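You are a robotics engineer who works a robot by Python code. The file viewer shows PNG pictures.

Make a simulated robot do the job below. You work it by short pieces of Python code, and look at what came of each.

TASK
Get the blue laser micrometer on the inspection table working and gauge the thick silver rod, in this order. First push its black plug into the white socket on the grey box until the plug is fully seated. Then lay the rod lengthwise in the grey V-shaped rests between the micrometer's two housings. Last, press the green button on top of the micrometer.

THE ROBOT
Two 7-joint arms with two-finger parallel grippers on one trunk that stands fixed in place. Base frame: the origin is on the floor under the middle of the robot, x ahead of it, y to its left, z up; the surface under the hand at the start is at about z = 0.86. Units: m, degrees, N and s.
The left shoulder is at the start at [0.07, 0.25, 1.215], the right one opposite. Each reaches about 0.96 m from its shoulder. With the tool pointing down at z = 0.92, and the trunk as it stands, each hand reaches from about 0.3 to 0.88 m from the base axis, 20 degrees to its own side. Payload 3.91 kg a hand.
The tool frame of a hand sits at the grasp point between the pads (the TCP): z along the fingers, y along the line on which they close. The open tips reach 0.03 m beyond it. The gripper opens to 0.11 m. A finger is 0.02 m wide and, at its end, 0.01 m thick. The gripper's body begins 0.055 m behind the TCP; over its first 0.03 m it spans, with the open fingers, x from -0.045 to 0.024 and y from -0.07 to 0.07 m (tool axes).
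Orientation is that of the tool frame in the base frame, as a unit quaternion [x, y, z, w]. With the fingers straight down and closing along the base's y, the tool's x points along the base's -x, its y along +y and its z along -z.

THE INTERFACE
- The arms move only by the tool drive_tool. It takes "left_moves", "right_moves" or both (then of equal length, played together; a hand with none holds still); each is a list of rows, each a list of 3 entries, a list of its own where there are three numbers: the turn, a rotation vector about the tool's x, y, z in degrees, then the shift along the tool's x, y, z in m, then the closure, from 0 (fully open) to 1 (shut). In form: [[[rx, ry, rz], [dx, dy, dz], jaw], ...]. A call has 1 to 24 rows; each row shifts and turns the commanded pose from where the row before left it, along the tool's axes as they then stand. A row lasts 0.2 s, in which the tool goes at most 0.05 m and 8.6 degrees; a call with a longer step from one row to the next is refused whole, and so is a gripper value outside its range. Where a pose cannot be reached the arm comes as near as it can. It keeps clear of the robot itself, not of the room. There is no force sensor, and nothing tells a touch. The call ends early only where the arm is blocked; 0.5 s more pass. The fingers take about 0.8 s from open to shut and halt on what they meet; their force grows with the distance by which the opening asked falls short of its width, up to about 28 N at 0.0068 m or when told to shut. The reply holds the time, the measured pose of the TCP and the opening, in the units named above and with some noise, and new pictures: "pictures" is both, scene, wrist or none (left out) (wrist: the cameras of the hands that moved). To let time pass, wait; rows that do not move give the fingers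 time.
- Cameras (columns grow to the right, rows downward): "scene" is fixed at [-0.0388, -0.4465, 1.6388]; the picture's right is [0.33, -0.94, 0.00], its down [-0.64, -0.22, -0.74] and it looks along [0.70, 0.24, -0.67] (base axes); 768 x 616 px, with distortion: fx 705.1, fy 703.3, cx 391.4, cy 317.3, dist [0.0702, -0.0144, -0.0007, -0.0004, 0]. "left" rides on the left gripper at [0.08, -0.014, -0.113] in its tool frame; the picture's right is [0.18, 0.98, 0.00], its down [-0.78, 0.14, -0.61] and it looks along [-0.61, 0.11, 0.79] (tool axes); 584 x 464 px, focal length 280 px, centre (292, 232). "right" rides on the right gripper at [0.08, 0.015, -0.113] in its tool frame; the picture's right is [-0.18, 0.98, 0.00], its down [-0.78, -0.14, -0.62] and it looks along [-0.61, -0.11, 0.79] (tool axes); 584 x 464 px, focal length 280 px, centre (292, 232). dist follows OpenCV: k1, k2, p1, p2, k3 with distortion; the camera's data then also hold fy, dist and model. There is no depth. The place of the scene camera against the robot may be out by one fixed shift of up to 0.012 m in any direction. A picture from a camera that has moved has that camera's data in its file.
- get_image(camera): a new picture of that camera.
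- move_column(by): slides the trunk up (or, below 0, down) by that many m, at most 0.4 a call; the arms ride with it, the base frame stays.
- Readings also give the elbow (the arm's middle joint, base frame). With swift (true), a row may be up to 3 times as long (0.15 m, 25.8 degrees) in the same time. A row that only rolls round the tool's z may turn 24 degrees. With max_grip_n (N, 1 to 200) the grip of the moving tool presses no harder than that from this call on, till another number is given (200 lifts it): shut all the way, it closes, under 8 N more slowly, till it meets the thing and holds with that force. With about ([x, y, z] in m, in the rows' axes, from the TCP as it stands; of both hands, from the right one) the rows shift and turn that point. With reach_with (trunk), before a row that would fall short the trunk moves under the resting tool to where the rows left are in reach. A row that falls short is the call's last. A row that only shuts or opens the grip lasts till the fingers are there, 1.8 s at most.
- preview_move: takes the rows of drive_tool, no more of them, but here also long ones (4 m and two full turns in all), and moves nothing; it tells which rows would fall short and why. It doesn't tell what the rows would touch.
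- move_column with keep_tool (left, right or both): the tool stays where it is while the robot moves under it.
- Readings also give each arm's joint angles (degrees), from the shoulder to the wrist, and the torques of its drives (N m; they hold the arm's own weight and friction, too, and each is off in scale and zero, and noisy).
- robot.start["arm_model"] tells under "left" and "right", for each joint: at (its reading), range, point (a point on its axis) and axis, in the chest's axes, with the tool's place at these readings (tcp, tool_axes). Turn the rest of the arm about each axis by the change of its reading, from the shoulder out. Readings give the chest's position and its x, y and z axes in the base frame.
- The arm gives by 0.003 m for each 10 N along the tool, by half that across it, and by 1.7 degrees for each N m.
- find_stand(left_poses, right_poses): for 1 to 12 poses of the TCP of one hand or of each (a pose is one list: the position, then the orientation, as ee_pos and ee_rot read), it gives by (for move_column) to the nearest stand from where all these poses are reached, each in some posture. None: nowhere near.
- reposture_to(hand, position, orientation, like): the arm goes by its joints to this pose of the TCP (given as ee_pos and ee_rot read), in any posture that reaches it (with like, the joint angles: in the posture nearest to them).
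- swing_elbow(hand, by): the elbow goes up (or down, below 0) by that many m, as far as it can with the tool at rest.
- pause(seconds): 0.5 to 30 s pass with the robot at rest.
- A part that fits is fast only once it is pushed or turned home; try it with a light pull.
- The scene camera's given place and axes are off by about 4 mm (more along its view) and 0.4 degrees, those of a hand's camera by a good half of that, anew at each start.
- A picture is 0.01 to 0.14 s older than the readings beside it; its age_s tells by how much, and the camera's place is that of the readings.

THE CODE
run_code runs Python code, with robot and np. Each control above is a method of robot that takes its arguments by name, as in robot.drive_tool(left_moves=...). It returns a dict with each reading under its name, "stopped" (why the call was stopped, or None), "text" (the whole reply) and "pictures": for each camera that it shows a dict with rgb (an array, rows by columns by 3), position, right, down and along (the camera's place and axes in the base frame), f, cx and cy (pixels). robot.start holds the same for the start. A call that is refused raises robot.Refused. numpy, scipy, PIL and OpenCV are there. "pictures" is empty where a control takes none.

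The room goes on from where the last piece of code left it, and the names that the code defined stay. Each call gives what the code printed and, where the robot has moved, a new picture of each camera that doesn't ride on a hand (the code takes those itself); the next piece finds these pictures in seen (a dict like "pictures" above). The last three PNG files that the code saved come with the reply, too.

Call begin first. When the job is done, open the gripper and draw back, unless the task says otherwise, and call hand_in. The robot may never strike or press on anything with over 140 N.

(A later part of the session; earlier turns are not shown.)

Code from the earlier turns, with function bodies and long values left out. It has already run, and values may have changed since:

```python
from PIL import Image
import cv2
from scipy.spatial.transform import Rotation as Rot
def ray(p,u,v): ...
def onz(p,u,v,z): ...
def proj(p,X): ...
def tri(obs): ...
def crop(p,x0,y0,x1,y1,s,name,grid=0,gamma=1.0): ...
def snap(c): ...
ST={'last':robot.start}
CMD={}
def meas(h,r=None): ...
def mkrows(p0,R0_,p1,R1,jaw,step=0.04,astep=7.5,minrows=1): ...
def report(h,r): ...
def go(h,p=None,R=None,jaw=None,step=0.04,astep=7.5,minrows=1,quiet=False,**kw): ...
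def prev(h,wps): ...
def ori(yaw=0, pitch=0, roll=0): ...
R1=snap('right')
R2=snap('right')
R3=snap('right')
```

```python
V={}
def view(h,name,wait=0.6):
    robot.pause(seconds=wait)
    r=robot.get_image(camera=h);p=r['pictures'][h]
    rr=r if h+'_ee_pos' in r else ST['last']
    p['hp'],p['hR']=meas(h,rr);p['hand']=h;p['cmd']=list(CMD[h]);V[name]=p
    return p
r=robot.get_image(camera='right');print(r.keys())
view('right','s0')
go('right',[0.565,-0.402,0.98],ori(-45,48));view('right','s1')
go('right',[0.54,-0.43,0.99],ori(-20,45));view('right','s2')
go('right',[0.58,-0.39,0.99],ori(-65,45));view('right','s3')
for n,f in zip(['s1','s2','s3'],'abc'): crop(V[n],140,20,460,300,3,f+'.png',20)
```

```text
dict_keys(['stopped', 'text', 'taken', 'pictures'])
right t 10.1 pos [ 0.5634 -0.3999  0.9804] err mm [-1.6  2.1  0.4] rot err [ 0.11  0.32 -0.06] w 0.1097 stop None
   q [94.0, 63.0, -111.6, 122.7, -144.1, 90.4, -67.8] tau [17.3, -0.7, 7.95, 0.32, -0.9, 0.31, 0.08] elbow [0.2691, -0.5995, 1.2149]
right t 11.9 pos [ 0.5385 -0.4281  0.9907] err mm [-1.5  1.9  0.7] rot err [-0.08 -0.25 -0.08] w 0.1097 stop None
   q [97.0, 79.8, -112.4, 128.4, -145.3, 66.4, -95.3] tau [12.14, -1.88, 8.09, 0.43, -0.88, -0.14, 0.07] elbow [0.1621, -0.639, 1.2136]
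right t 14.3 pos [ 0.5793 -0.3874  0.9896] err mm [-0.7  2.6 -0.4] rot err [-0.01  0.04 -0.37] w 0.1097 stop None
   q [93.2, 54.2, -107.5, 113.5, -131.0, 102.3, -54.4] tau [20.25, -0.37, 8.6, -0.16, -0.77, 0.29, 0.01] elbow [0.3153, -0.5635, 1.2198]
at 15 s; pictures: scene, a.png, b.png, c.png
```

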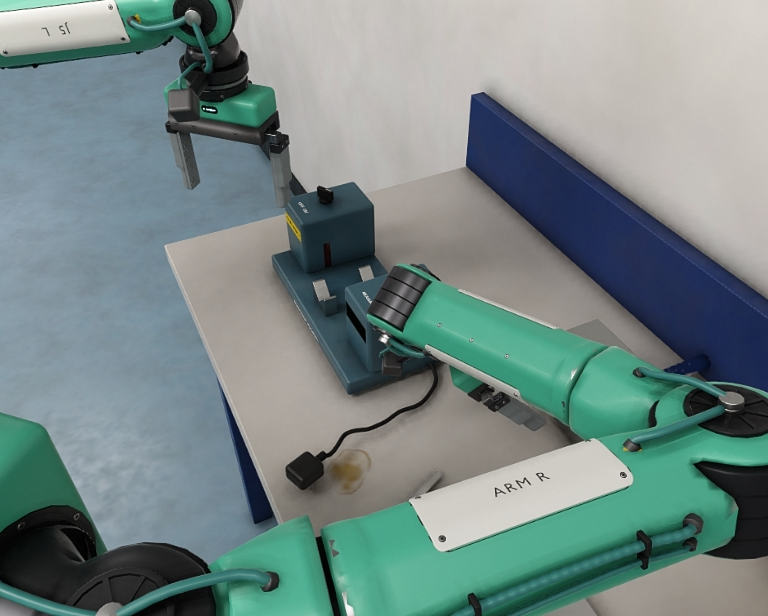

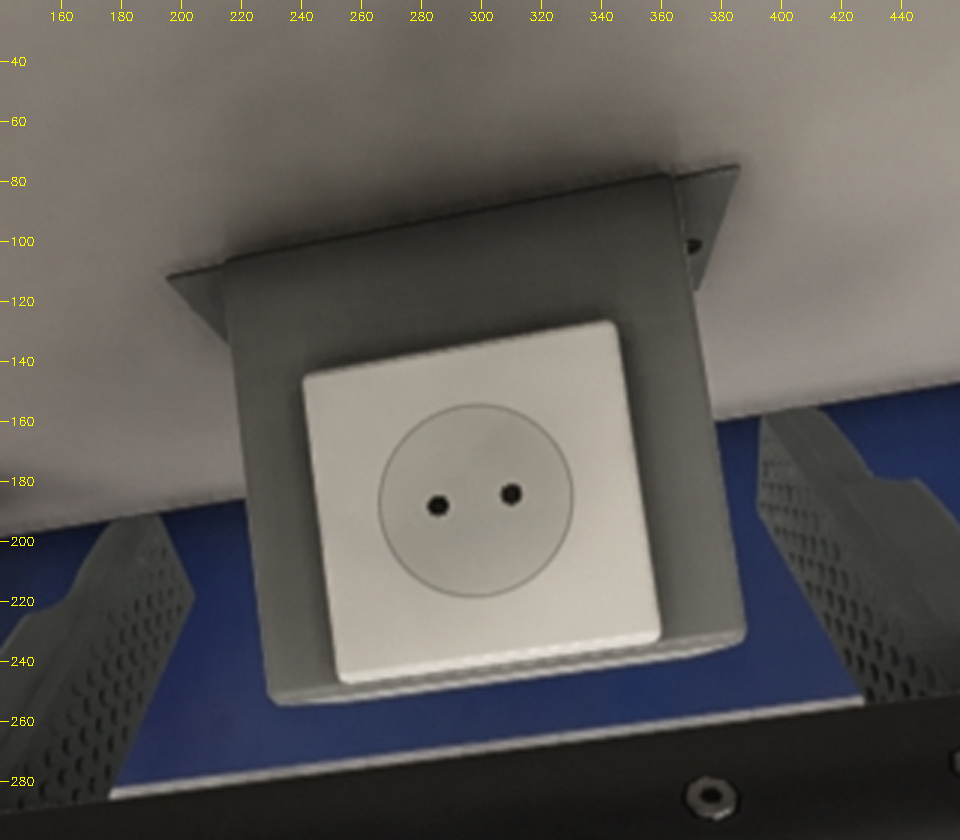

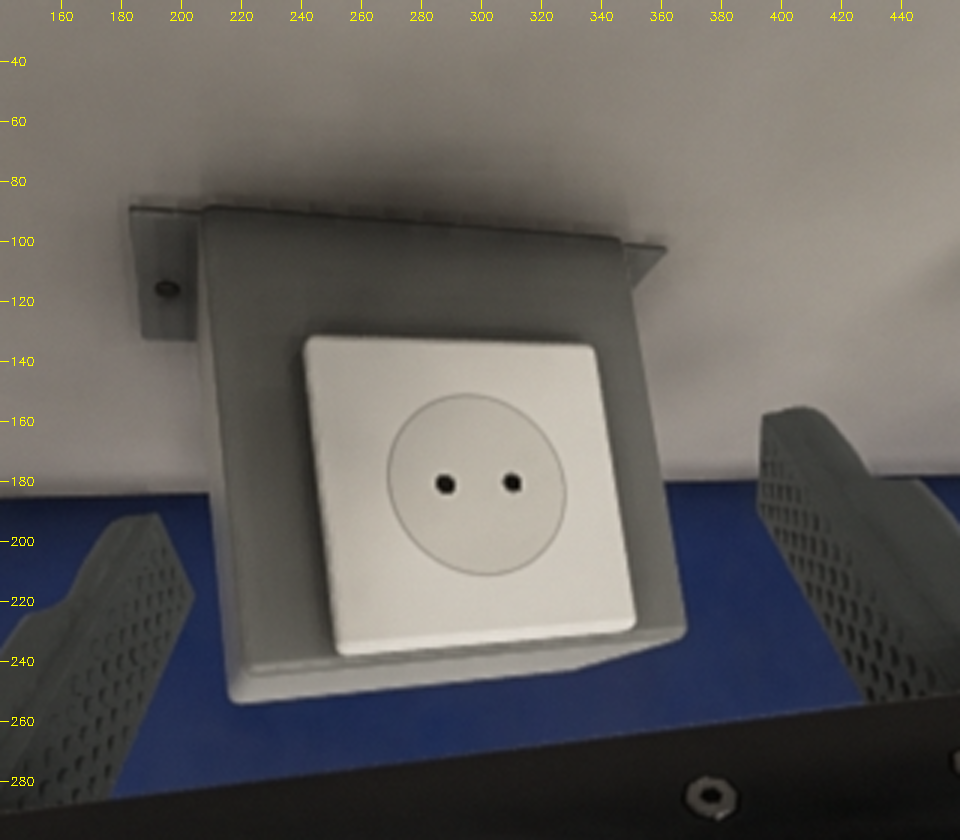

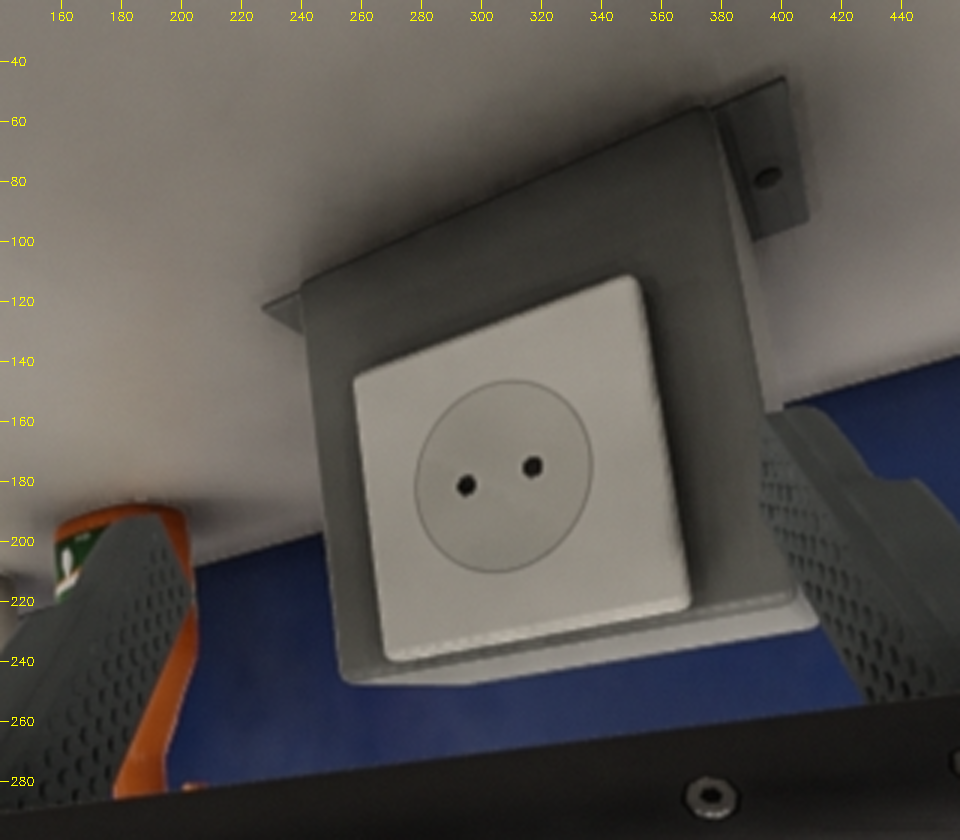

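```python
def view(h,name,wait=0.6):
    rr=robot.pause(seconds=wait);ST['last']=rr
    r=robot.get_image(camera=h);p=r['pictures'][h]
    p['hp'],p['hR']=meas(h,rr);p['hand']=h;p['cmd']=list(CMD[h]);V[name]=p
    return p
def blob(p,u,v,r=6):
    g=p['rgb'].astype(float).mean(2)
    for _ in range(3):
        x0,y0=int(round(u))-r,int(round(v))-r
        a=g[y0:y0+2*r+1,x0:x0+2*r+1]
        bg=np.percentile(a,75);w=np.clip((bg-a)/(bg-a.min())-0.25,0,0.5)
        yy,xx=np.mgrid[0:2*r+1,0:2*r+1]
        u=x0+(w*xx).sum()/w.sum();v=y0+(w*yy).sum()/w.sum()
    return u,v
HO={'s0':[(293,181.5),(311.5,179)],'s1':[(285.5,188),(310,184)],'s2':[(288,181),(310,180)],'s3':[(295,181),(317,175)]}
HO={k:[blob(V[k],*x) for x in v] for k,v in HO.items()}
print(HO)
Hs=[]
for i in range(2):
    X,e=tri([(V[k],*HO[k][i]) for k in HO]);print(X,e);Hs.append(X)
print(np.linalg.norm(Hs[0]-Hs[1]),np.degrees(np.arctan2(*(Hs[1]-Hs[0])[[1,0]])))
# flange corners
for o in [[('s0',227,129.5),('s1',195,111.5),('s2',182.5,88.5),('s3',226.5,122)],[('s0',369,103.5),('s1',386,74.5),('s2',362,102),('s3',401,45)]]:
    print(tri([(V[k],u,v) for k,u,v in o]))
for k in V:
    p=V[k];Rc=np.array([p['right'],p['down'],p['along']]).T
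    print(k,p['cmd'][1].inv().apply(p['position']-p['cmd'][0]),np.degrees((p['cmd'][1].inv()*Rot.from_matrix(Rc)).as_rotvec()))
```

```text
{'s0': [(np.float64(293.5297887925772), np.float64(182.05249664265656)), (np.float64(311.88214800576645), np.float64(179.14223930802498))], 's1': [(np.float64(285.6113978494624), np.float64(188.15125448028675)), (np.float64(309.98918248527235), np.float64(184.29634478244392))], 's2': [(np.float64(288.02160084813147), np.float64(180.98661542539094)), (np.float64(310.3379588182632), np.float64(180.46997165025365))], 's3': [(np.float64(295.05124890345814), np.float64(181.41996398725703)), (np.float64(317.11316950220544), np.float64(175.20344465448434))]}
[ 0.6118 -0.4615  0.9436] [array([0.2, 0.8]), array([-1. , -1.4]), array([ 0.6, -0.5]), array([0.3, 0.8])]
[ 0.6255 -0.4478  0.9436] [array([0.3, 0.8]), array([-1. , -1.3]), array([ 0.5, -0.5]), array([0.3, 0.8])]
0.01934099549640123 44.790050302115965
(array([ 0.5709, -0.5248,  0.8579]), [array([-0.6,  0.9]), array([-0.5, -1.1]), array([ 0.8, -1.1]), array([0.8, 0.6])])
(array([ 0.6898, -0.4065,  0.8579]), [array([0.3, 0.4]), array([-0.9, -1. ]), array([ 0.4, -0.4]), array([0.3, 1.1])])
s0 [ 0.082   0.0172 -0.1147] [-27.5441 -33.3222  96.0909]
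s1 [ 0.0809  0.0157 -0.116 ] [-27.4284 -32.8744  96.0142]
s2 [ 0.0809  0.0166 -0.1137] [-27.6622 -33.1823  96.1823]
s3 [ 0.084   0.0156 -0.1151] [-27.5833 -33.2214  96.2336]
at 15 s; pictures: none, as the robot has not moved
```

```python
go('right',[0.52,-0.43,1.10],ori(-25,20))
prev('left',[([0.47,0.05,1.15],ori(-25,20)),([0.43,-0.04,1.0],ori(-90,50)),([0.43,-0.09,0.92],ori(-90,55))])
```

```text
right t 16.7 pos [ 0.52   -0.4288  1.1007] err mm [0.  1.2 0.7] rot err [ 0.12 -0.07  0.28] w 0.1097 stop None
   q [106.1, 77.3, -96.7, 120.2, -101.2, 88.1, -112.8] tau [13.33, -4.91, 8.66, -2.01, -0.54, -0.08, 0.09] elbow [0.1714, -0.6364, 1.2403]
every row is in reach
at 17 s; pictures: scene
```

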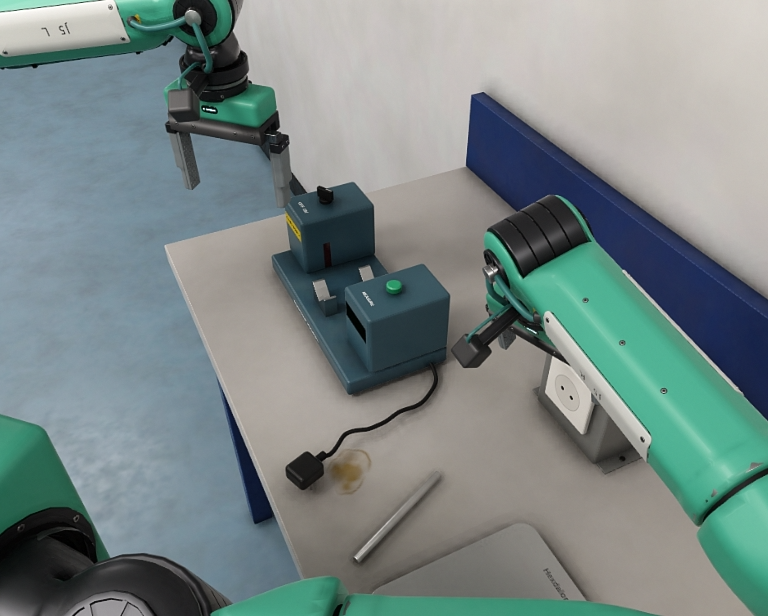

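```python
go('left',[0.47,0.05,1.15],ori(-25,20))
go('left',[0.43,-0.04,1.0],ori(-90,50));view('left','p0')
go('left',[0.43,-0.09,0.925],ori(-90,55));p=view('left','p1')
crop(p,0,0,584,464,2,'a.png',20)
u,v=proj(p,[0.43,-0.17,0.885]).astype(int)
crop(p,u-70,v-60,u+70,v+60,7,'b.png',10,0.7)
```

```text
left t 18.7 pos [0.4673 0.0535 1.152 ] err mm [-2.7  3.5  2. ] rot err [-0.14 -0.13  0.36] w 0.1097 stop None
   q [108.3, 33.1, -88.4, 124.9, -89.7, 83.0, -111.6] tau [19.72, -3.42, 8.25, -7.31, -0.34, -0.01, -0.29] elbow [0.4022, 0.4508, 1.322]
left t 22.1 pos [ 0.429  -0.0389  1.0016] err mm [-1.   1.1  1.6] rot err [0.17 0.1  0.22] w 0.1097 stop None
   q [109.0, 28.3, -125.6, 125.0, -98.9, 9.3, -170.8] tau [18.89, -3.82, 9.26, -3.88, -0.16, -0.87, -0.2] elbow [0.4136, 0.4276, 1.3182]
left t 24.5 pos [ 0.4285 -0.0874  0.925 ] err mm [-1.5  2.6  0. ] rot err [ 0.09 -0.04 -0.07] w 0.1097 stop None
   q [88.8, 25.2, -117.9, 117.4, -129.3, 11.8, -153.1] tau [21.54, -4.28, 8.4, -3.44, -0.19, -0.95, -0.37] elbow [0.4389, 0.4031, 1.1951]
at 25 s; pictures: scene, a.png, b.png
```

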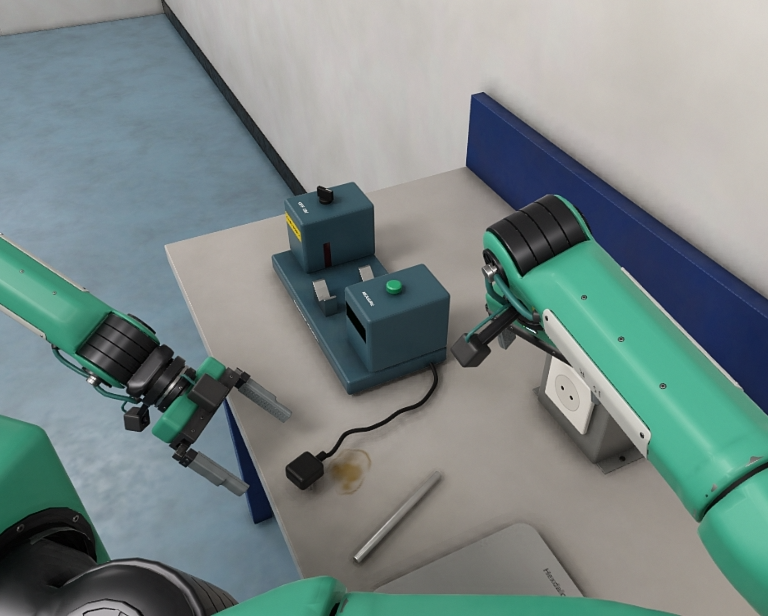

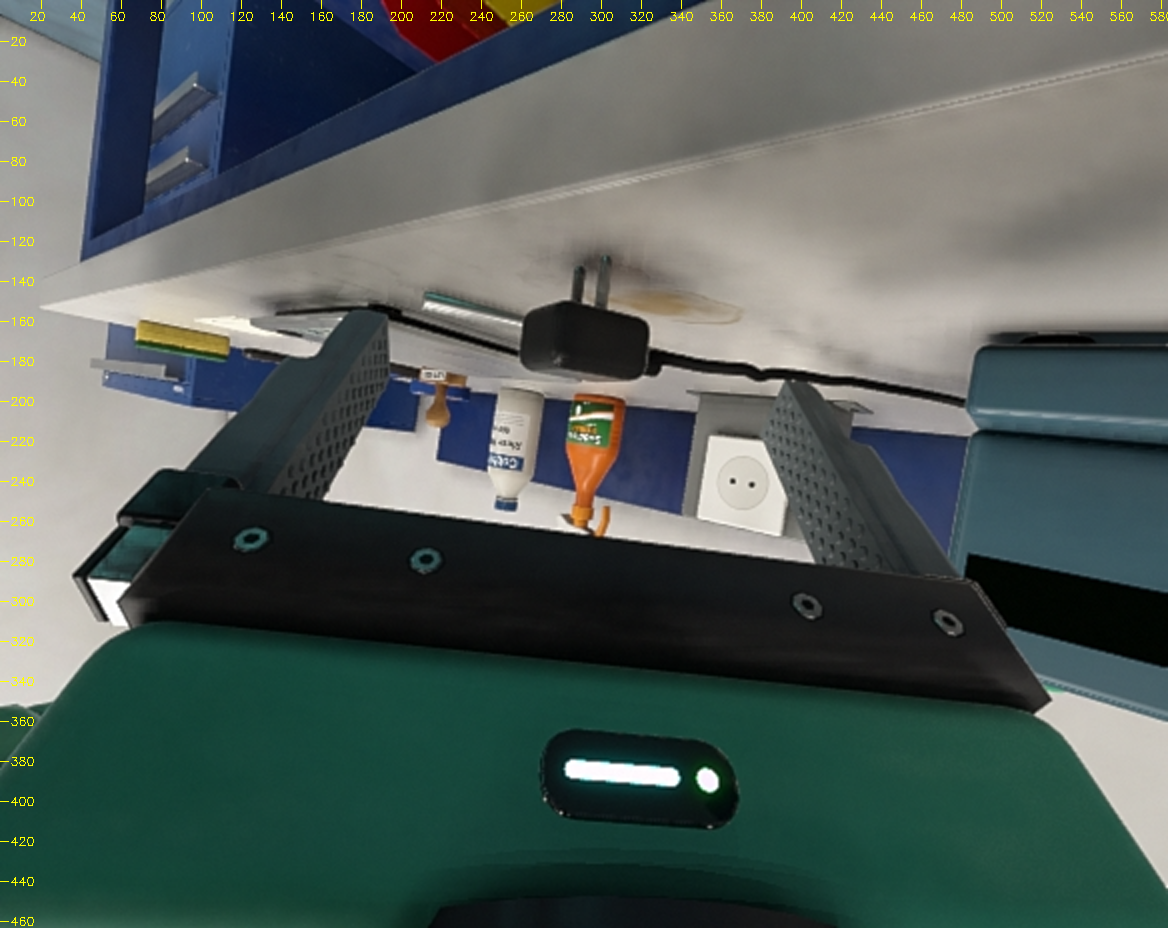

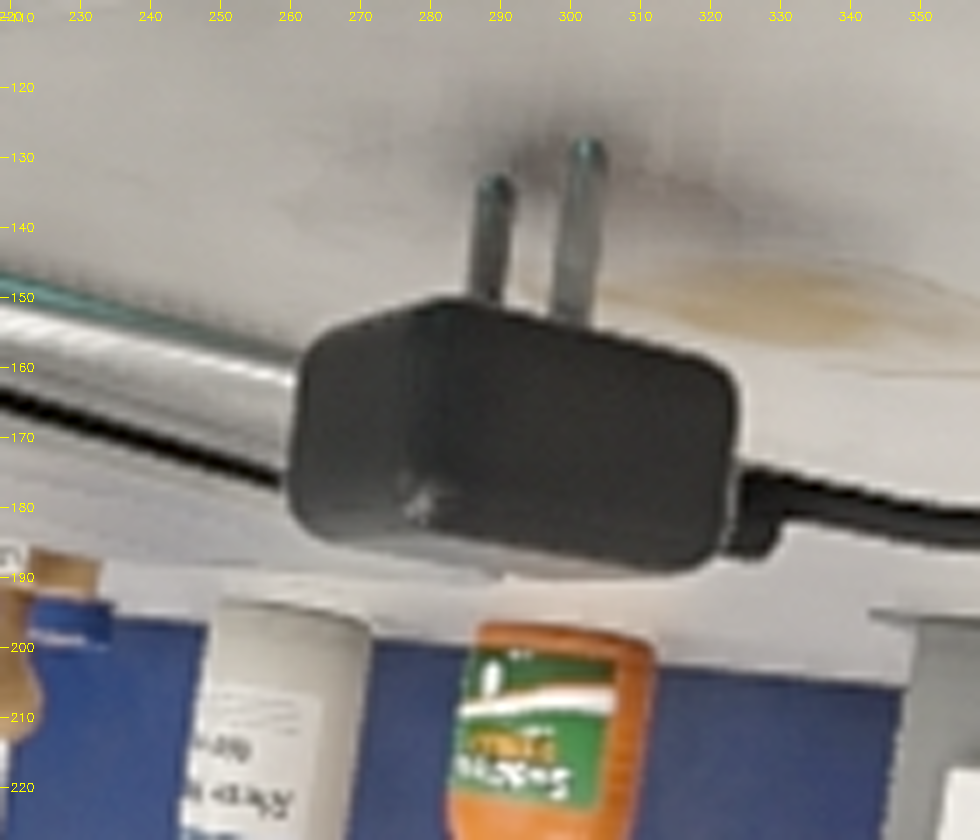

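```python
S1=seen['scene']
crop(R2,250,100,360,220,8,'a.png',10,0.6)
crop(S1,270,340,460,510,6,'b.png',10,0.8)
p=V['p0'];u,v=proj(p,[0.43,-0.17,0.885]).astype(int)
crop(p,u-70,max(0,v-60),u+70,v+60,7,'c.png',10,0.7)
for uv in [(302.5,127.5),(289.5,132.5)]:
    print(onz(V['p1'],*uv,0.86),onz(V['p1'],*uv,0.858))
```

```text
[ 0.4332 -0.1442  0.86  ] [ 0.4337 -0.1503  0.858 ]
[ 0.4255 -0.1605  0.86  ] [ 0.4259 -0.167   0.858 ]
at 25 s; pictures: a.png, b.png, c.png
```

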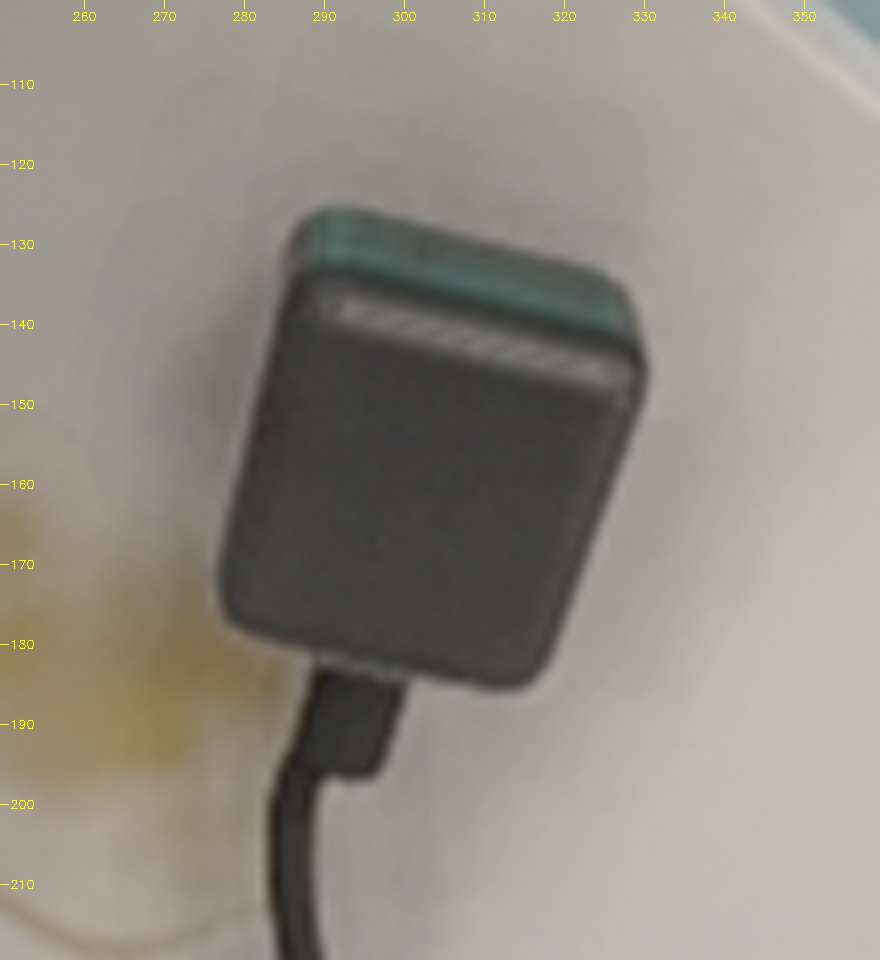

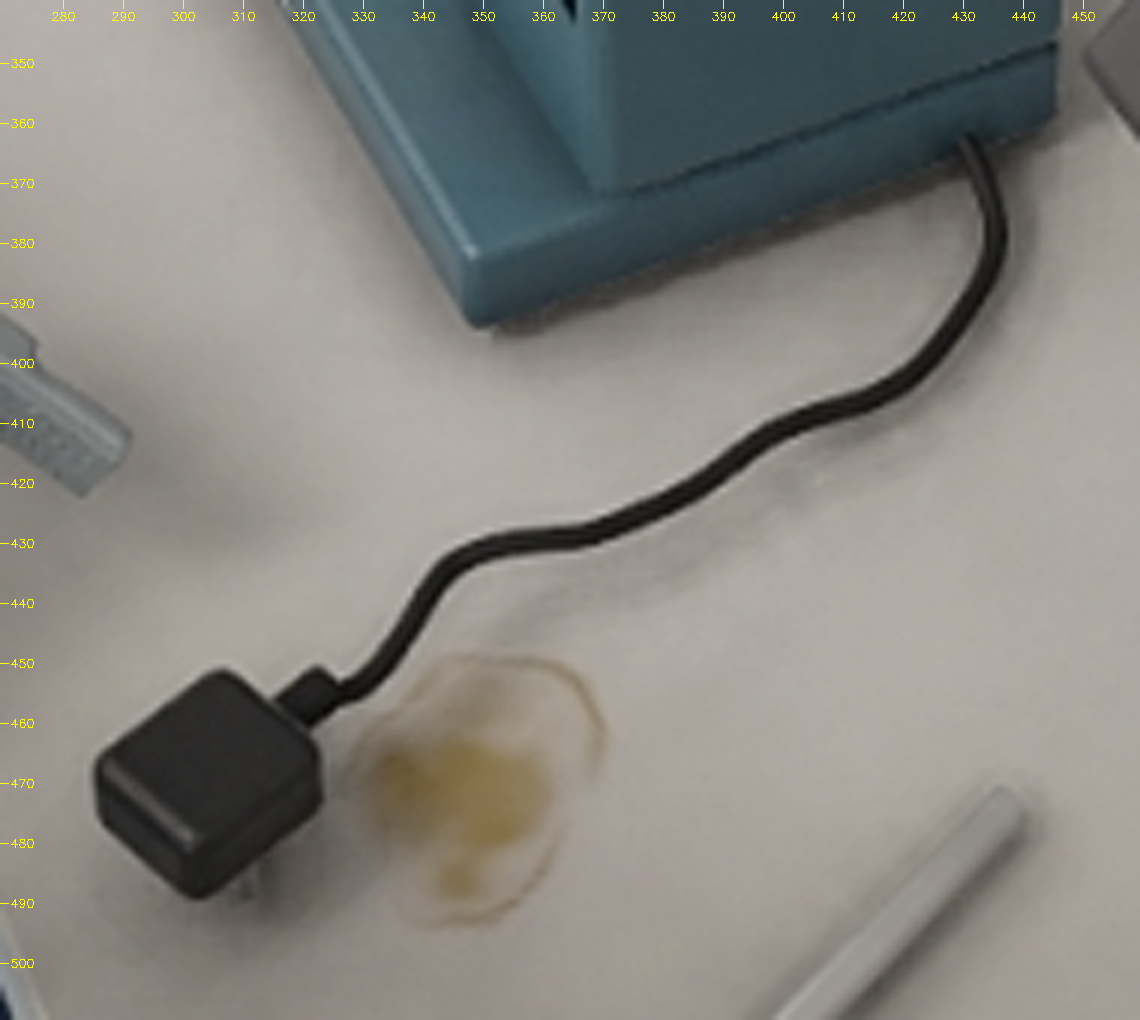

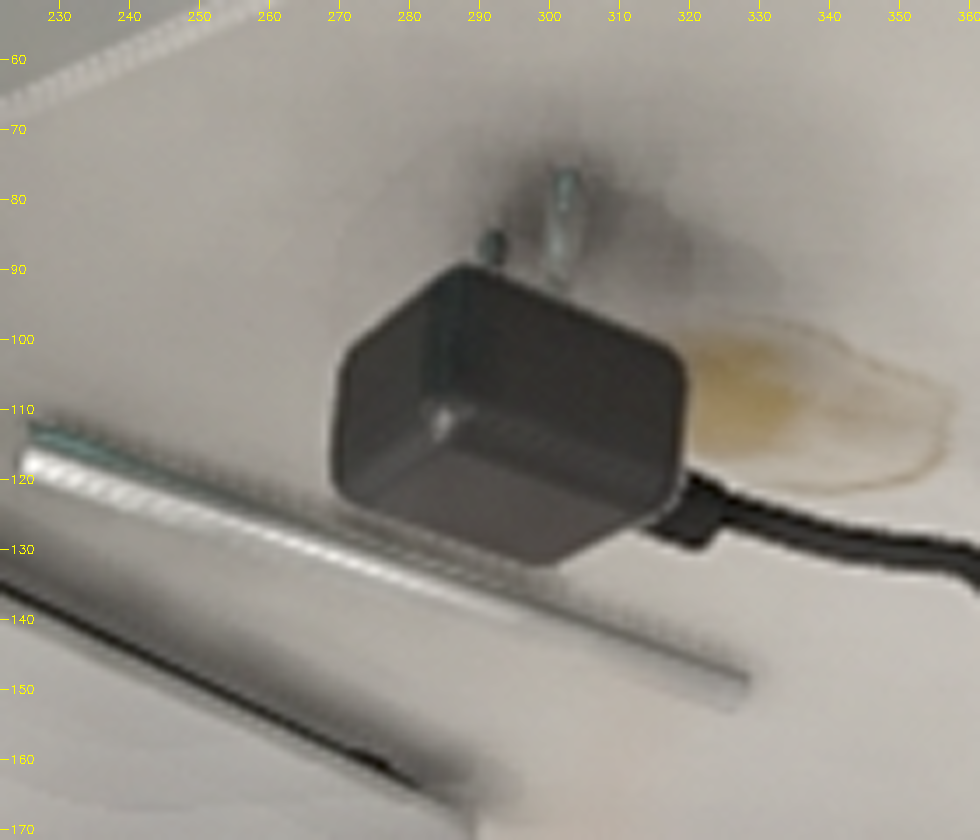

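```python
from scipy.optimize import least_squares
from scipy.spatial import ConvexHull
from scipy.ndimage import map_coordinates, gaussian_filter
import itertools
def projN(p,X):
    X=np.atleast_2d(X)-p['position']
    c=np.stack([X@p['right'],X@p['down'],X@p['along']],1)
    x=c[:,0]/c[:,2];y=c[:,1]/c[:,2]
    if p.get('dist') is not None:
        k1,k2,p1,p2,k3=p['dist'];r2=x*x+y*y;k=1+k1*r2+k2*r2**2+k3*r2**3
        x,y=x*k+2*p1*x*y+p2*(r2+2*x*x),y*k+p1*(r2+2*y*y)+2*p2*x*y
    return np.stack([p['cx']+p['f']*x,p['cy']+p.get('fy',p['f'])*y],1)
i_=np.arange(300)+.5;ph=np.arccos(1-2*i_/300);th=np.pi*(1+5**.5)*i_
SPH=np.stack([np.cos(th)*np.sin(ph),np.sin(th)*np.sin(ph),np.cos(ph)],1)
SPH=np.vstack([SPH,np.eye(3),-np.eye(3)])
SG=np.array(list(itertools.product([-1,1],repeat=3)))
def boxpts(c,R,d,r):
    P=(SG*(np.array(d)/2-r))[:,None,:]+r*SPH[None]
    return c+R.apply(P.reshape(-1,3))
def sil(p,P):
    uv=projN(p,P);H=ConvexHull(uv);return uv[H.vertices],H.equations
def edgepts(p,P,rng=4,n=80,mincon=25):
    poly,eq=sil(p,P);poly=np.vstack([poly,poly[:1]])
    s=np.r_[0,np.cumsum(np.linalg.norm(np.diff(poly,axis=0),axis=1))]
    g=p['rgb'].astype(float).mean(2);out=[]
    for t in np.linspace(0,s[-1],n,endpoint=False):
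        q=np.array([np.interp(t,s,poly[:,0]),np.interp(t,s,poly[:,1])])
        nn=eq[np.argmax(eq[:,:2]@q+eq[:,2]),:2]
        ts=np.arange(-rng,rng+.01,.1);pts=q+ts[:,None]*nn
        v=map_coordinates(g,[pts[:,1],pts[:,0]],order=3,prefilter=True) if False else map_coordinates(g,[pts[:,1],pts[:,0]],order=1)
        d=gaussian_filter(np.gradient(v),4);k=np.argmax(d)
        if v[-1]-v[0]>mincon and 3<k<len(ts)-4: out.append(pts[k])
    return np.array(out)
def drawsil(p,P,name,s=6,m=20,extra=None):
    poly,_=sil(p,P);x0,y0=np.maximum(poly.min(0).astype(int)-m,0);x1,y1=poly.max(0).astype(int)+m
    im=cv2.resize((255*(p['rgb'][y0:y1,x0:x1]/255.)**.7).astype(np.uint8),None,fx=s,fy=s,interpolation=cv2.INTER_CUBIC)
    cv2.polylines(im,[((poly-[x0,y0]+.5)*s).astype(np.int32)],True,(255,0,0),1)
    if extra is not None:
        for q in projN(p,extra): cv2.circle(im,tuple(((q-[x0,y0]+.5)*s).astype(int).tolist()),3,(0,255,0),1)
    if name: Image.fromarray(im).save(name)
    return im
def mosaic(ims,name):
    H=max(i.shape[0] for i in ims)
    Image.fromarray(np.hstack([np.pad(i,((0,H-i.shape[0]),(0,4),(0,0))) for i in ims])).save(name)
print([onz(R2,*uv,0.9) for uv in [(286,133),(331,143),(317,187),(276,178)]])
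x=np.array([0.428,-0.158,0.89,0,0,np.radians(-27),0.042,0.034,0.022,0.004,0,0,0])
views=[(R2,0),(R1,0),(V['p0'],1),(V['p1'],1)]
def model(x,k): return boxpts(x[:3]+k*x[10:13],Rot.from_rotvec(x[3:6]),x[6:9],x[9])
for rng in [9,5,3,3]:
    E=[edgepts(p,model(x,k),rng) for p,k in views]
    def res(x):
        o=[]
        for (p,k),e in zip(views,E):
            _,eq=sil(p,model(x,k));o+=list((e@eq[:,:2].T+eq[:,2]).max(1))
        return np.r_[o,x[10:13]/0.001]
    s=least_squares(res,x,loss='soft_l1',f_scale=0.5,x_scale=[.001]*3+[.02]*3+[.001]*7);x=s.x
    print(x[:3],np.degrees(x[3:6]),x[6:],np.median(abs(s.fun)))
mosaic([drawsil(p,model(x,k),None,4) for p,k in views],'a.png')
PLUG0=x.copy()
cord=[(324,456),(330,453),(337,444),(344,434),(352,430),(367,428),(383,422),(400,411),(416,405),(426,397),(434,385),(435,374),(431,363)]
zs=np.linspace(0.888,0.87,len(cord));C=np.array([onz(S1,*c,z) for c,z in zip(cord,zs)]);print(C[0],C[-1],np.linalg.norm(np.diff(C,axis=0),axis=1).sum())
```

```text
[array([ 0.404 , -0.1689,  0.9   ]), array([ 0.4171, -0.1377,  0.9   ]), array([ 0.4515, -0.1524,  0.9   ]), array([ 0.4377, -0.1836,  0.9   ])]
[ 0.4285 -0.16    0.8887] [  0.6772   2.5918 -24.366 ] [ 0.0389  0.035   0.0237  0.0042  0.0025 -0.0043 -0.0005] 0.3659310115243173
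[ 0.4278 -0.1599  0.8907] [  0.7587   2.117  -24.5341] [ 0.0397  0.035   0.0237  0.0056  0.0033 -0.0025 -0.0023] 0.29862170144591005
[ 0.4275 -0.1599  0.8914] [  0.1998   2.1696 -24.6032] [ 0.0397  0.0349  0.0237  0.0057  0.0036 -0.0022 -0.0028] 0.2602407433002547
[ 0.4275 -0.1599  0.8914] [  0.2096   2.2104 -24.611 ] [ 0.0397  0.0349  0.0237  0.0057  0.0036 -0.0022 -0.0028] 0.28356895319302566
[ 0.4577 -0.1812  0.888 ] [ 0.6804 -0.2596  0.87  ] 0.2602317396032537
at 25 s; pictures: a.png
```

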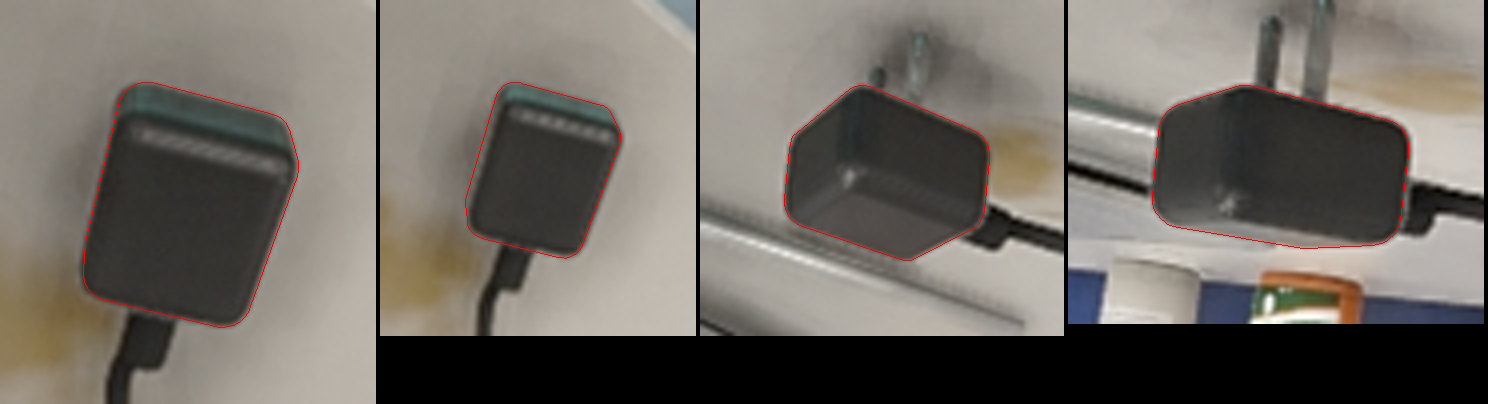

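```python
AM=robot.start['arm_model']
def chest(r=None):
    r=r or ST['last'];return np.array(r['chest position']),np.array(r['chest axes']).T
def fk(h,q,r=None,allp=False):
    m=AM[h];T=np.eye(4);pts=[]
    for i in range(7):
        a=np.array(m['axis'][i]);a/=np.linalg.norm(a);p=np.array(m['point'][i])
        pts.append(T[:3,:3]@p+T[:3,3])
        R=Rot.from_rotvec(a*np.radians(q[i]-m['at'][i])).as_matrix();M=np.eye(4);M[:3,:3]=R;M[:3,3]=p-R@p;T=T@M
    c,C=chest(r)
    P=c+C@(T[:3,:3]@np.array(m['tcp'])+T[:3,3]);R=Rot.from_matrix(C@T[:3,:3]@np.array(m['tool_axes']).T)
    if allp: return P,R,np.array([c+C@x for x in pts])
    return P,R
def ik(h,p,R,q0,w=0.002):
    lo,hi=np.array(AM[h]['range']).T
    def f(q):
        P,Rr=fk(h,q);return np.r_[(P-p)*100,(Rr*R.inv()).as_rotvec()*30,(q-q0)*w]
    s=least_squares(f,np.clip(q0,lo+1,hi-1),bounds=(lo,hi));return s.x,np.linalg.norm(s.fun[:6])
r=ST['last']
for h in['left','right']:
    P,R=fk(h,r[h+'_joint angles']);print(P-meas(h)[0],np.degrees((R*meas(h)[1].inv()).as_rotvec()))
q=np.array([95,55,-105,130,40,-80,110.])
for p,R in [([0.45,-0.3,1.12],ori(-25,45)),([0.417,-0.155,0.903],ori(-25,45)),([0.5,-0.27,0.98],ori(-35,45,-90)),([0.57,-0.41,0.957],ori(-45,45,-180)),([0.6,-0.437,0.957],ori(-45,45,-180))]:
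    q,e=ik('right',np.array(p),R,q);print(q.round(1),round(e,4),fk('right',q,allp=True)[2][[3,5]].round(3).tolist())
```

```text
[-0.0033  0.0025  0.0026] [-0.0461 -0.1595  0.0906]
[-0.0034  0.0018  0.0031] [-0.2658 -0.3055 -0.1358]
[  95.5   64.7  -85.4  144.    55.8 -103.5   98.1] 1.3677 [[0.258, -0.602, 1.232], [0.343, -0.242, 1.259]]
[  68.3   33.7 -105.8  136.7   22.  -114.3  125.7] 0.0008 [[0.387, -0.455, 1.08], [0.295, -0.098, 1.037]]
[  98.4   48.7 -118.5  133.9   40.7  -95.9   35.7] 0.0013 [[0.345, -0.538, 1.243], [0.39, -0.193, 1.114]]
[ 118.1   51.3 -147.   118.7   43.8  -72.3  -53.5] 0.0013 [[0.306, -0.554, 1.319], [0.475, -0.315, 1.091]]
[ 117.8   51.9 -147.   112.6   44.8  -67.9  -58.3] 0.0001 [[0.303, -0.557, 1.316], [0.505, -0.342, 1.091]]
at 25 s; pictures: none, as the robot has not moved
```

```python
import copy
def ik2(h,p,R,q0,dz=0,w=0.002,wm=0.02):
    lo,hi=np.array(AM[h]['range']).T
    def f(q):
        P,Rr=fk(h,q);m=np.maximum(0,25-np.minimum(q-lo,hi-q))
        return np.r_[(P+[0,0,dz]-p)*1000,(Rr*R.inv()).as_rotvec()*300,(q-q0)*w,m*wm]
    s=least_squares(f,np.clip(q0,lo+1,hi-1),bounds=(lo,hi));return s.x,np.linalg.norm(s.fun[:6])
for dz in [0,0.1,0.2]:
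    print('dz',dz)
    q=np.array([70,40,-105,130,30,-100,120.])
    for p,R in [([0.417,-0.155,0.903],ori(-25,45)),([0.42,-0.17,0.97],ori(-25,45)),([0.5,-0.27,0.98],ori(-35,45,-90)),([0.57,-0.41,0.957],ori(-45,45,-180)),([0.6,-0.437,0.957],ori(-45,45,-180))]:
        q,e=ik2('right',np.array(p),R,q,dz);print(q.round(1),round(e,3),(fk('right',q,allp=True)[2][[3,5]]+[0,0,dz]).round(3).tolist())
```

```text
dz 0
[  91.6   23.  -128.8  136.7   36.8 -101.9  148.4] 0.002 [[0.444, -0.39, 1.21], [0.295, -0.098, 1.037]]
[ 104.7   25.  -128.3  142.6   46.3  -97.9  148.1] 0.002 [[0.43, -0.403, 1.293], [0.298, -0.113, 1.104]]
[ 103.5   46.7 -124.3  133.9   42.4  -93.1   38.9] 0.001 [[0.351, -0.528, 1.268], [0.39, -0.193, 1.114]]
[ 100.2   61.2 -122.5  118.7   38.6  -82.3  -65.1] 0.0 [[0.276, -0.591, 1.238], [0.475, -0.315, 1.091]]
[ 100.2   61.5 -122.   112.6   39.5  -77.7  -69.5] 0.0 [[0.274, -0.592, 1.238], [0.505, -0.342, 1.091]]
dz 0.1
[  72.7   26.6 -126.1  126.1   19.9 -102.4  141.1] 0.002 [[0.415, -0.413, 1.192], [0.295, -0.098, 1.037]]
[  84.8   27.5 -128.5  134.3   28.7 -102.1  144.1] 0.002 [[0.429, -0.419, 1.267], [0.298, -0.113, 1.104]]
[  87.    45.2 -123.5  127.    28.8  -92.1   41.5] 0.001 [[0.363, -0.52, 1.286], [0.39, -0.193, 1.114]]
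[  87.    57.1 -122.5  111.7   29.4  -77.5  -57.7] 0.0 [[0.301, -0.575, 1.289], [0.475, -0.315, 1.091]]
[  87.6   57.4 -122.   105.9   30.8  -72.5  -61.7] 0.0 [[0.299, -0.576, 1.292], [0.505, -0.342, 1.091]]
dz 0.2
[  58.2   27.1 -122.7  112.4    8.1  -96.5  136.9] 0.001 [[0.373, -0.416, 1.211], [0.295, -0.098, 1.037]]
[  66.7   30.2 -124.1  122.5   13.4  -99.9  137.2] 0.001 [[0.391, -0.436, 1.262], [0.298, -0.113, 1.104]]
[  73.5   42.1 -122.6  116.4   18.8  -88.1   43.9] 0.0 [[0.362, -0.504, 1.314], [0.39, -0.193, 1.114]]
[  75.4   51.1 -122.5  101.1   22.4  -72.1  -50.8] 0.0 [[0.323, -0.549, 1.335], [0.475, -0.315, 1.091]]
[  76.1   51.2 -122.    95.4   24.1  -66.9  -54.3] 0.0 [[0.323, -0.55, 1.338], [0.505, -0.342, 1.091]]
at 25 s; pictures: none, as the robot has not moved
```

```python
def sync(h,r):
    ST['last']=r;p,R=meas(h,r);CMD[h]=[p,R,CMD[h][2]]
go('left',[0.43,-0.02,1.0],ori(-80,45))
go('left',[0.47,0.2,1.1],ori(-40,20))
r=robot.move_column(by=0.1);sync('left',r);sync('right',r);print(r['text'])
q,e=ik2('right',np.array([0.52,-0.33,1.16]),ori(-25,45,-90),np.array([87,45,-123,127,29,-92,41.]));print(q,e)
```

```text
left t 26.3 pos [ 0.428  -0.0181  1.0009] err mm [-2.   1.9  0.9] rot err [-0.16  0.03  0.08] w 0.1097 stop None
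   q [103.5, 33.0, -119.0, 129.5, -120.6, 24.4, -145.9] tau [20.1, -4.42, 8.62, -3.23, -0.21, -0.68, -0.44] elbow [0.4067, 0.4525, 1.2877]
left t 28.2 pos [0.4656 0.2029 1.1013] err mm [-4.4  2.9  1.3] rot err [-0.21  0.21 -0.2 ] w 0.1097 stop None
   q [130.5, 56.1, -124.2, 132.2, -83.8, 59.1, -148.6] tau [14.19, -11.44, 7.83, -6.3, -0.38, -0.39, -0.24] elbow [0.2586, 0.574, 1.3612]
time: 30.0
left_ee_pos: [0.4668, 0.2029, 1.2011]
left_ee_rot: [0.339, 0.925, -0.06, 0.162]
left_width: 0.1097
left_joint angles: [130.2, 56.2, -124.0, 132.3, -84.0, 59.3, -148.5]
left_joint torques: [13.96, -10.63, 7.58, -7.64, -0.12, -0.26, -0.41]
left_elbow: [0.2584, 0.5756, 1.4591]
right_ee_pos: [0.5205, -0.4293, 1.1996]
right_ee_rot: [0.212, 0.962, -0.038, 0.17]
right_width: 0.1097
right_joint angles: [108.0, 77.3, -99.5, 120.1, -101.3, 87.2, -112.5]
right_joint torques: [14.23, -4.91, 8.94, -1.87, -0.36, -0.06, 0.02]
right_elbow: [0.1737, -0.635, 1.3466]
trunk travel left (down, up): [-0.75, 0.19]
chest position: [0.0042, -0.0011, 1.3157]
chest axes: [[1.0, 0.0, -0.0031], [0.0, 1.0, 0.0005], [0.0031, -0.0005, 1.0]]
[ 107.3706   65.3025 -113.9448  135.4436   44.2715  -84.9428   10.2621] 0.0011871113532603886
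at 30 s; pictures: scene
```

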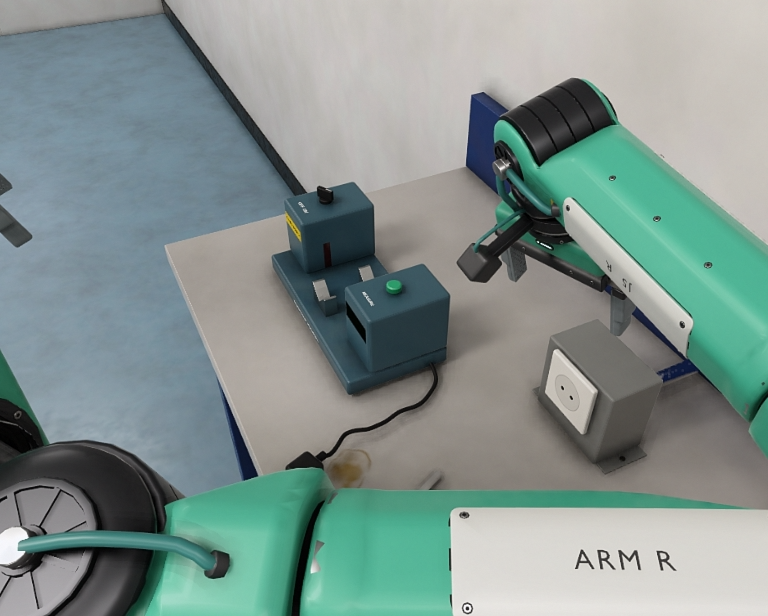

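```python
pt=np.array([0.52,-0.33,1.2]);Rt=ori(-25,35,-90)
q,e=ik2('right',pt,Rt,np.array([100,60,-113,127,44,-85,10.]));print(q,e)
try:
    r=robot.reposture_to(hand='right',position=pt.tolist(),orientation=Rt.as_quat().tolist(),like=q.tolist());ST['last']=r
    CMD['right']=[pt,Rt,0.0];report('right',r)
except robot.Refused as ex: print('refused',ex)
```

```text
[ 109.4698   66.2051 -104.9522  131.2312   62.7897  -86.9212    0.7011] 0.0009378591454347407
right t 34.6 pos [ 0.5194 -0.3305  1.2009] err mm [-0.6 -0.5  0.9] rot err [0.09 0.16 0.09] w 0.1097 stop None
   q [112.9, 66.0, -107.6, 131.8, 64.1, -86.5, 1.3] tau [15.13, -5.3, 7.82, -2.45, -0.77, 0.04, -0.03] elbow [0.2404, -0.6073, 1.3767]
at 35 s; pictures: scene
```

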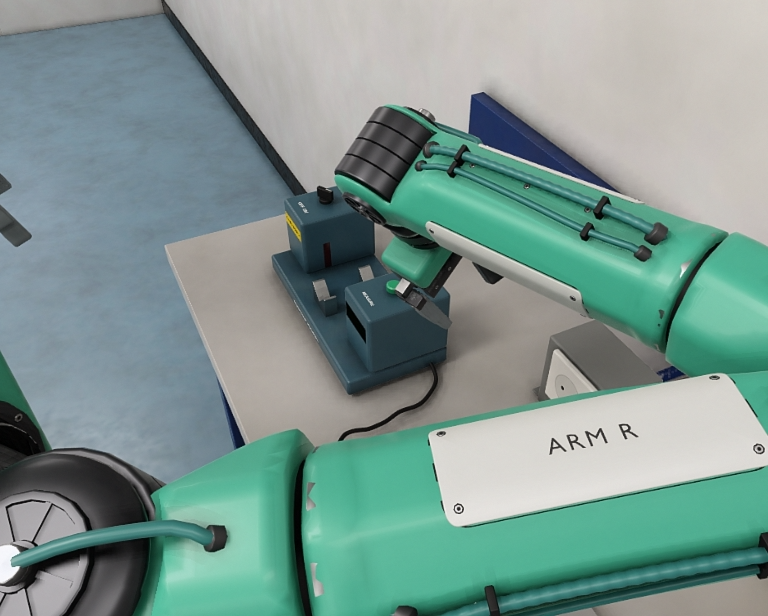

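```python
go('right',[0.555,-0.39,1.02],ori(-45,45,-90));view('right','s4')
for i in range(5):
    r=robot.pause(seconds=0.5);p,R=meas('right',r);print(np.round((p-CMD['right'][0])*1000,2),np.round(np.degrees((R*CMD['right'][1].inv()).as_rotvec()),2))
go('right',[0.555,-0.39,1.0],ori(-45,45,-180));view('right','s5')
r=ST['last'];report('right',r)
crop(V['s4'],0,0,584,464,2,'a.png',20);crop(V['s5'],0,0,584,464,2,'b.png',20)
```

```text
right t 36.1 pos [ 0.5547 -0.3888  1.0201] err mm [-0.3  1.2  0.1] rot err [ 0.24 -0.1   0.02] w 0.1097 stop None
   q [91.9, 59.4, -119.3, 120.4, 33.6, -85.1, 30.0] tau [18.5, 0.41, 7.68, 0.68, -0.7, -0.4, -0.01] elbow [0.2918, -0.5836, 1.3114]
[-0.8  2.7  0.9] [ 0.09 -0.01  0.06]
[-0.9  2.7  0.9] [ 0.09 -0.01  0.06]
[-0.9  2.7  0.9] [ 0.09 -0.01  0.06]
[-0.9  2.7  0.9] [ 0.09 -0.01  0.06]
[-0.9  2.7  0.9] [ 0.09 -0.01  0.06]
right t 42.9 pos [ 0.5547 -0.3894  0.9995] err mm [-0.3  0.6 -0.5] rot err [ 0.25 -0.13  0.08] w 0.1097 stop None
   q [93.5, 57.4, -124.5, 118.8, 32.9, -82.6, -56.5] tau [19.04, 0.02, 7.43, 0.34, -0.77, -0.34, 0.01] elbow [0.3004, -0.5773, 1.3168]
right t 43.5 pos [ 0.5547 -0.3895  0.9996] err mm [-0.3  0.5 -0.4] rot err [ 0.25 -0.07 -0.21] w 0.1097 stop None
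   q [93.6, 57.4, -124.5, 118.8, 32.9, -82.6, -56.5] tau [18.72, -0.29, 7.38, 0.51, -0.78, -0.41, 0.06] elbow [0.3004, -0.5773, 1.3168]
at 44 s; pictures: scene, a.png, b.png
```

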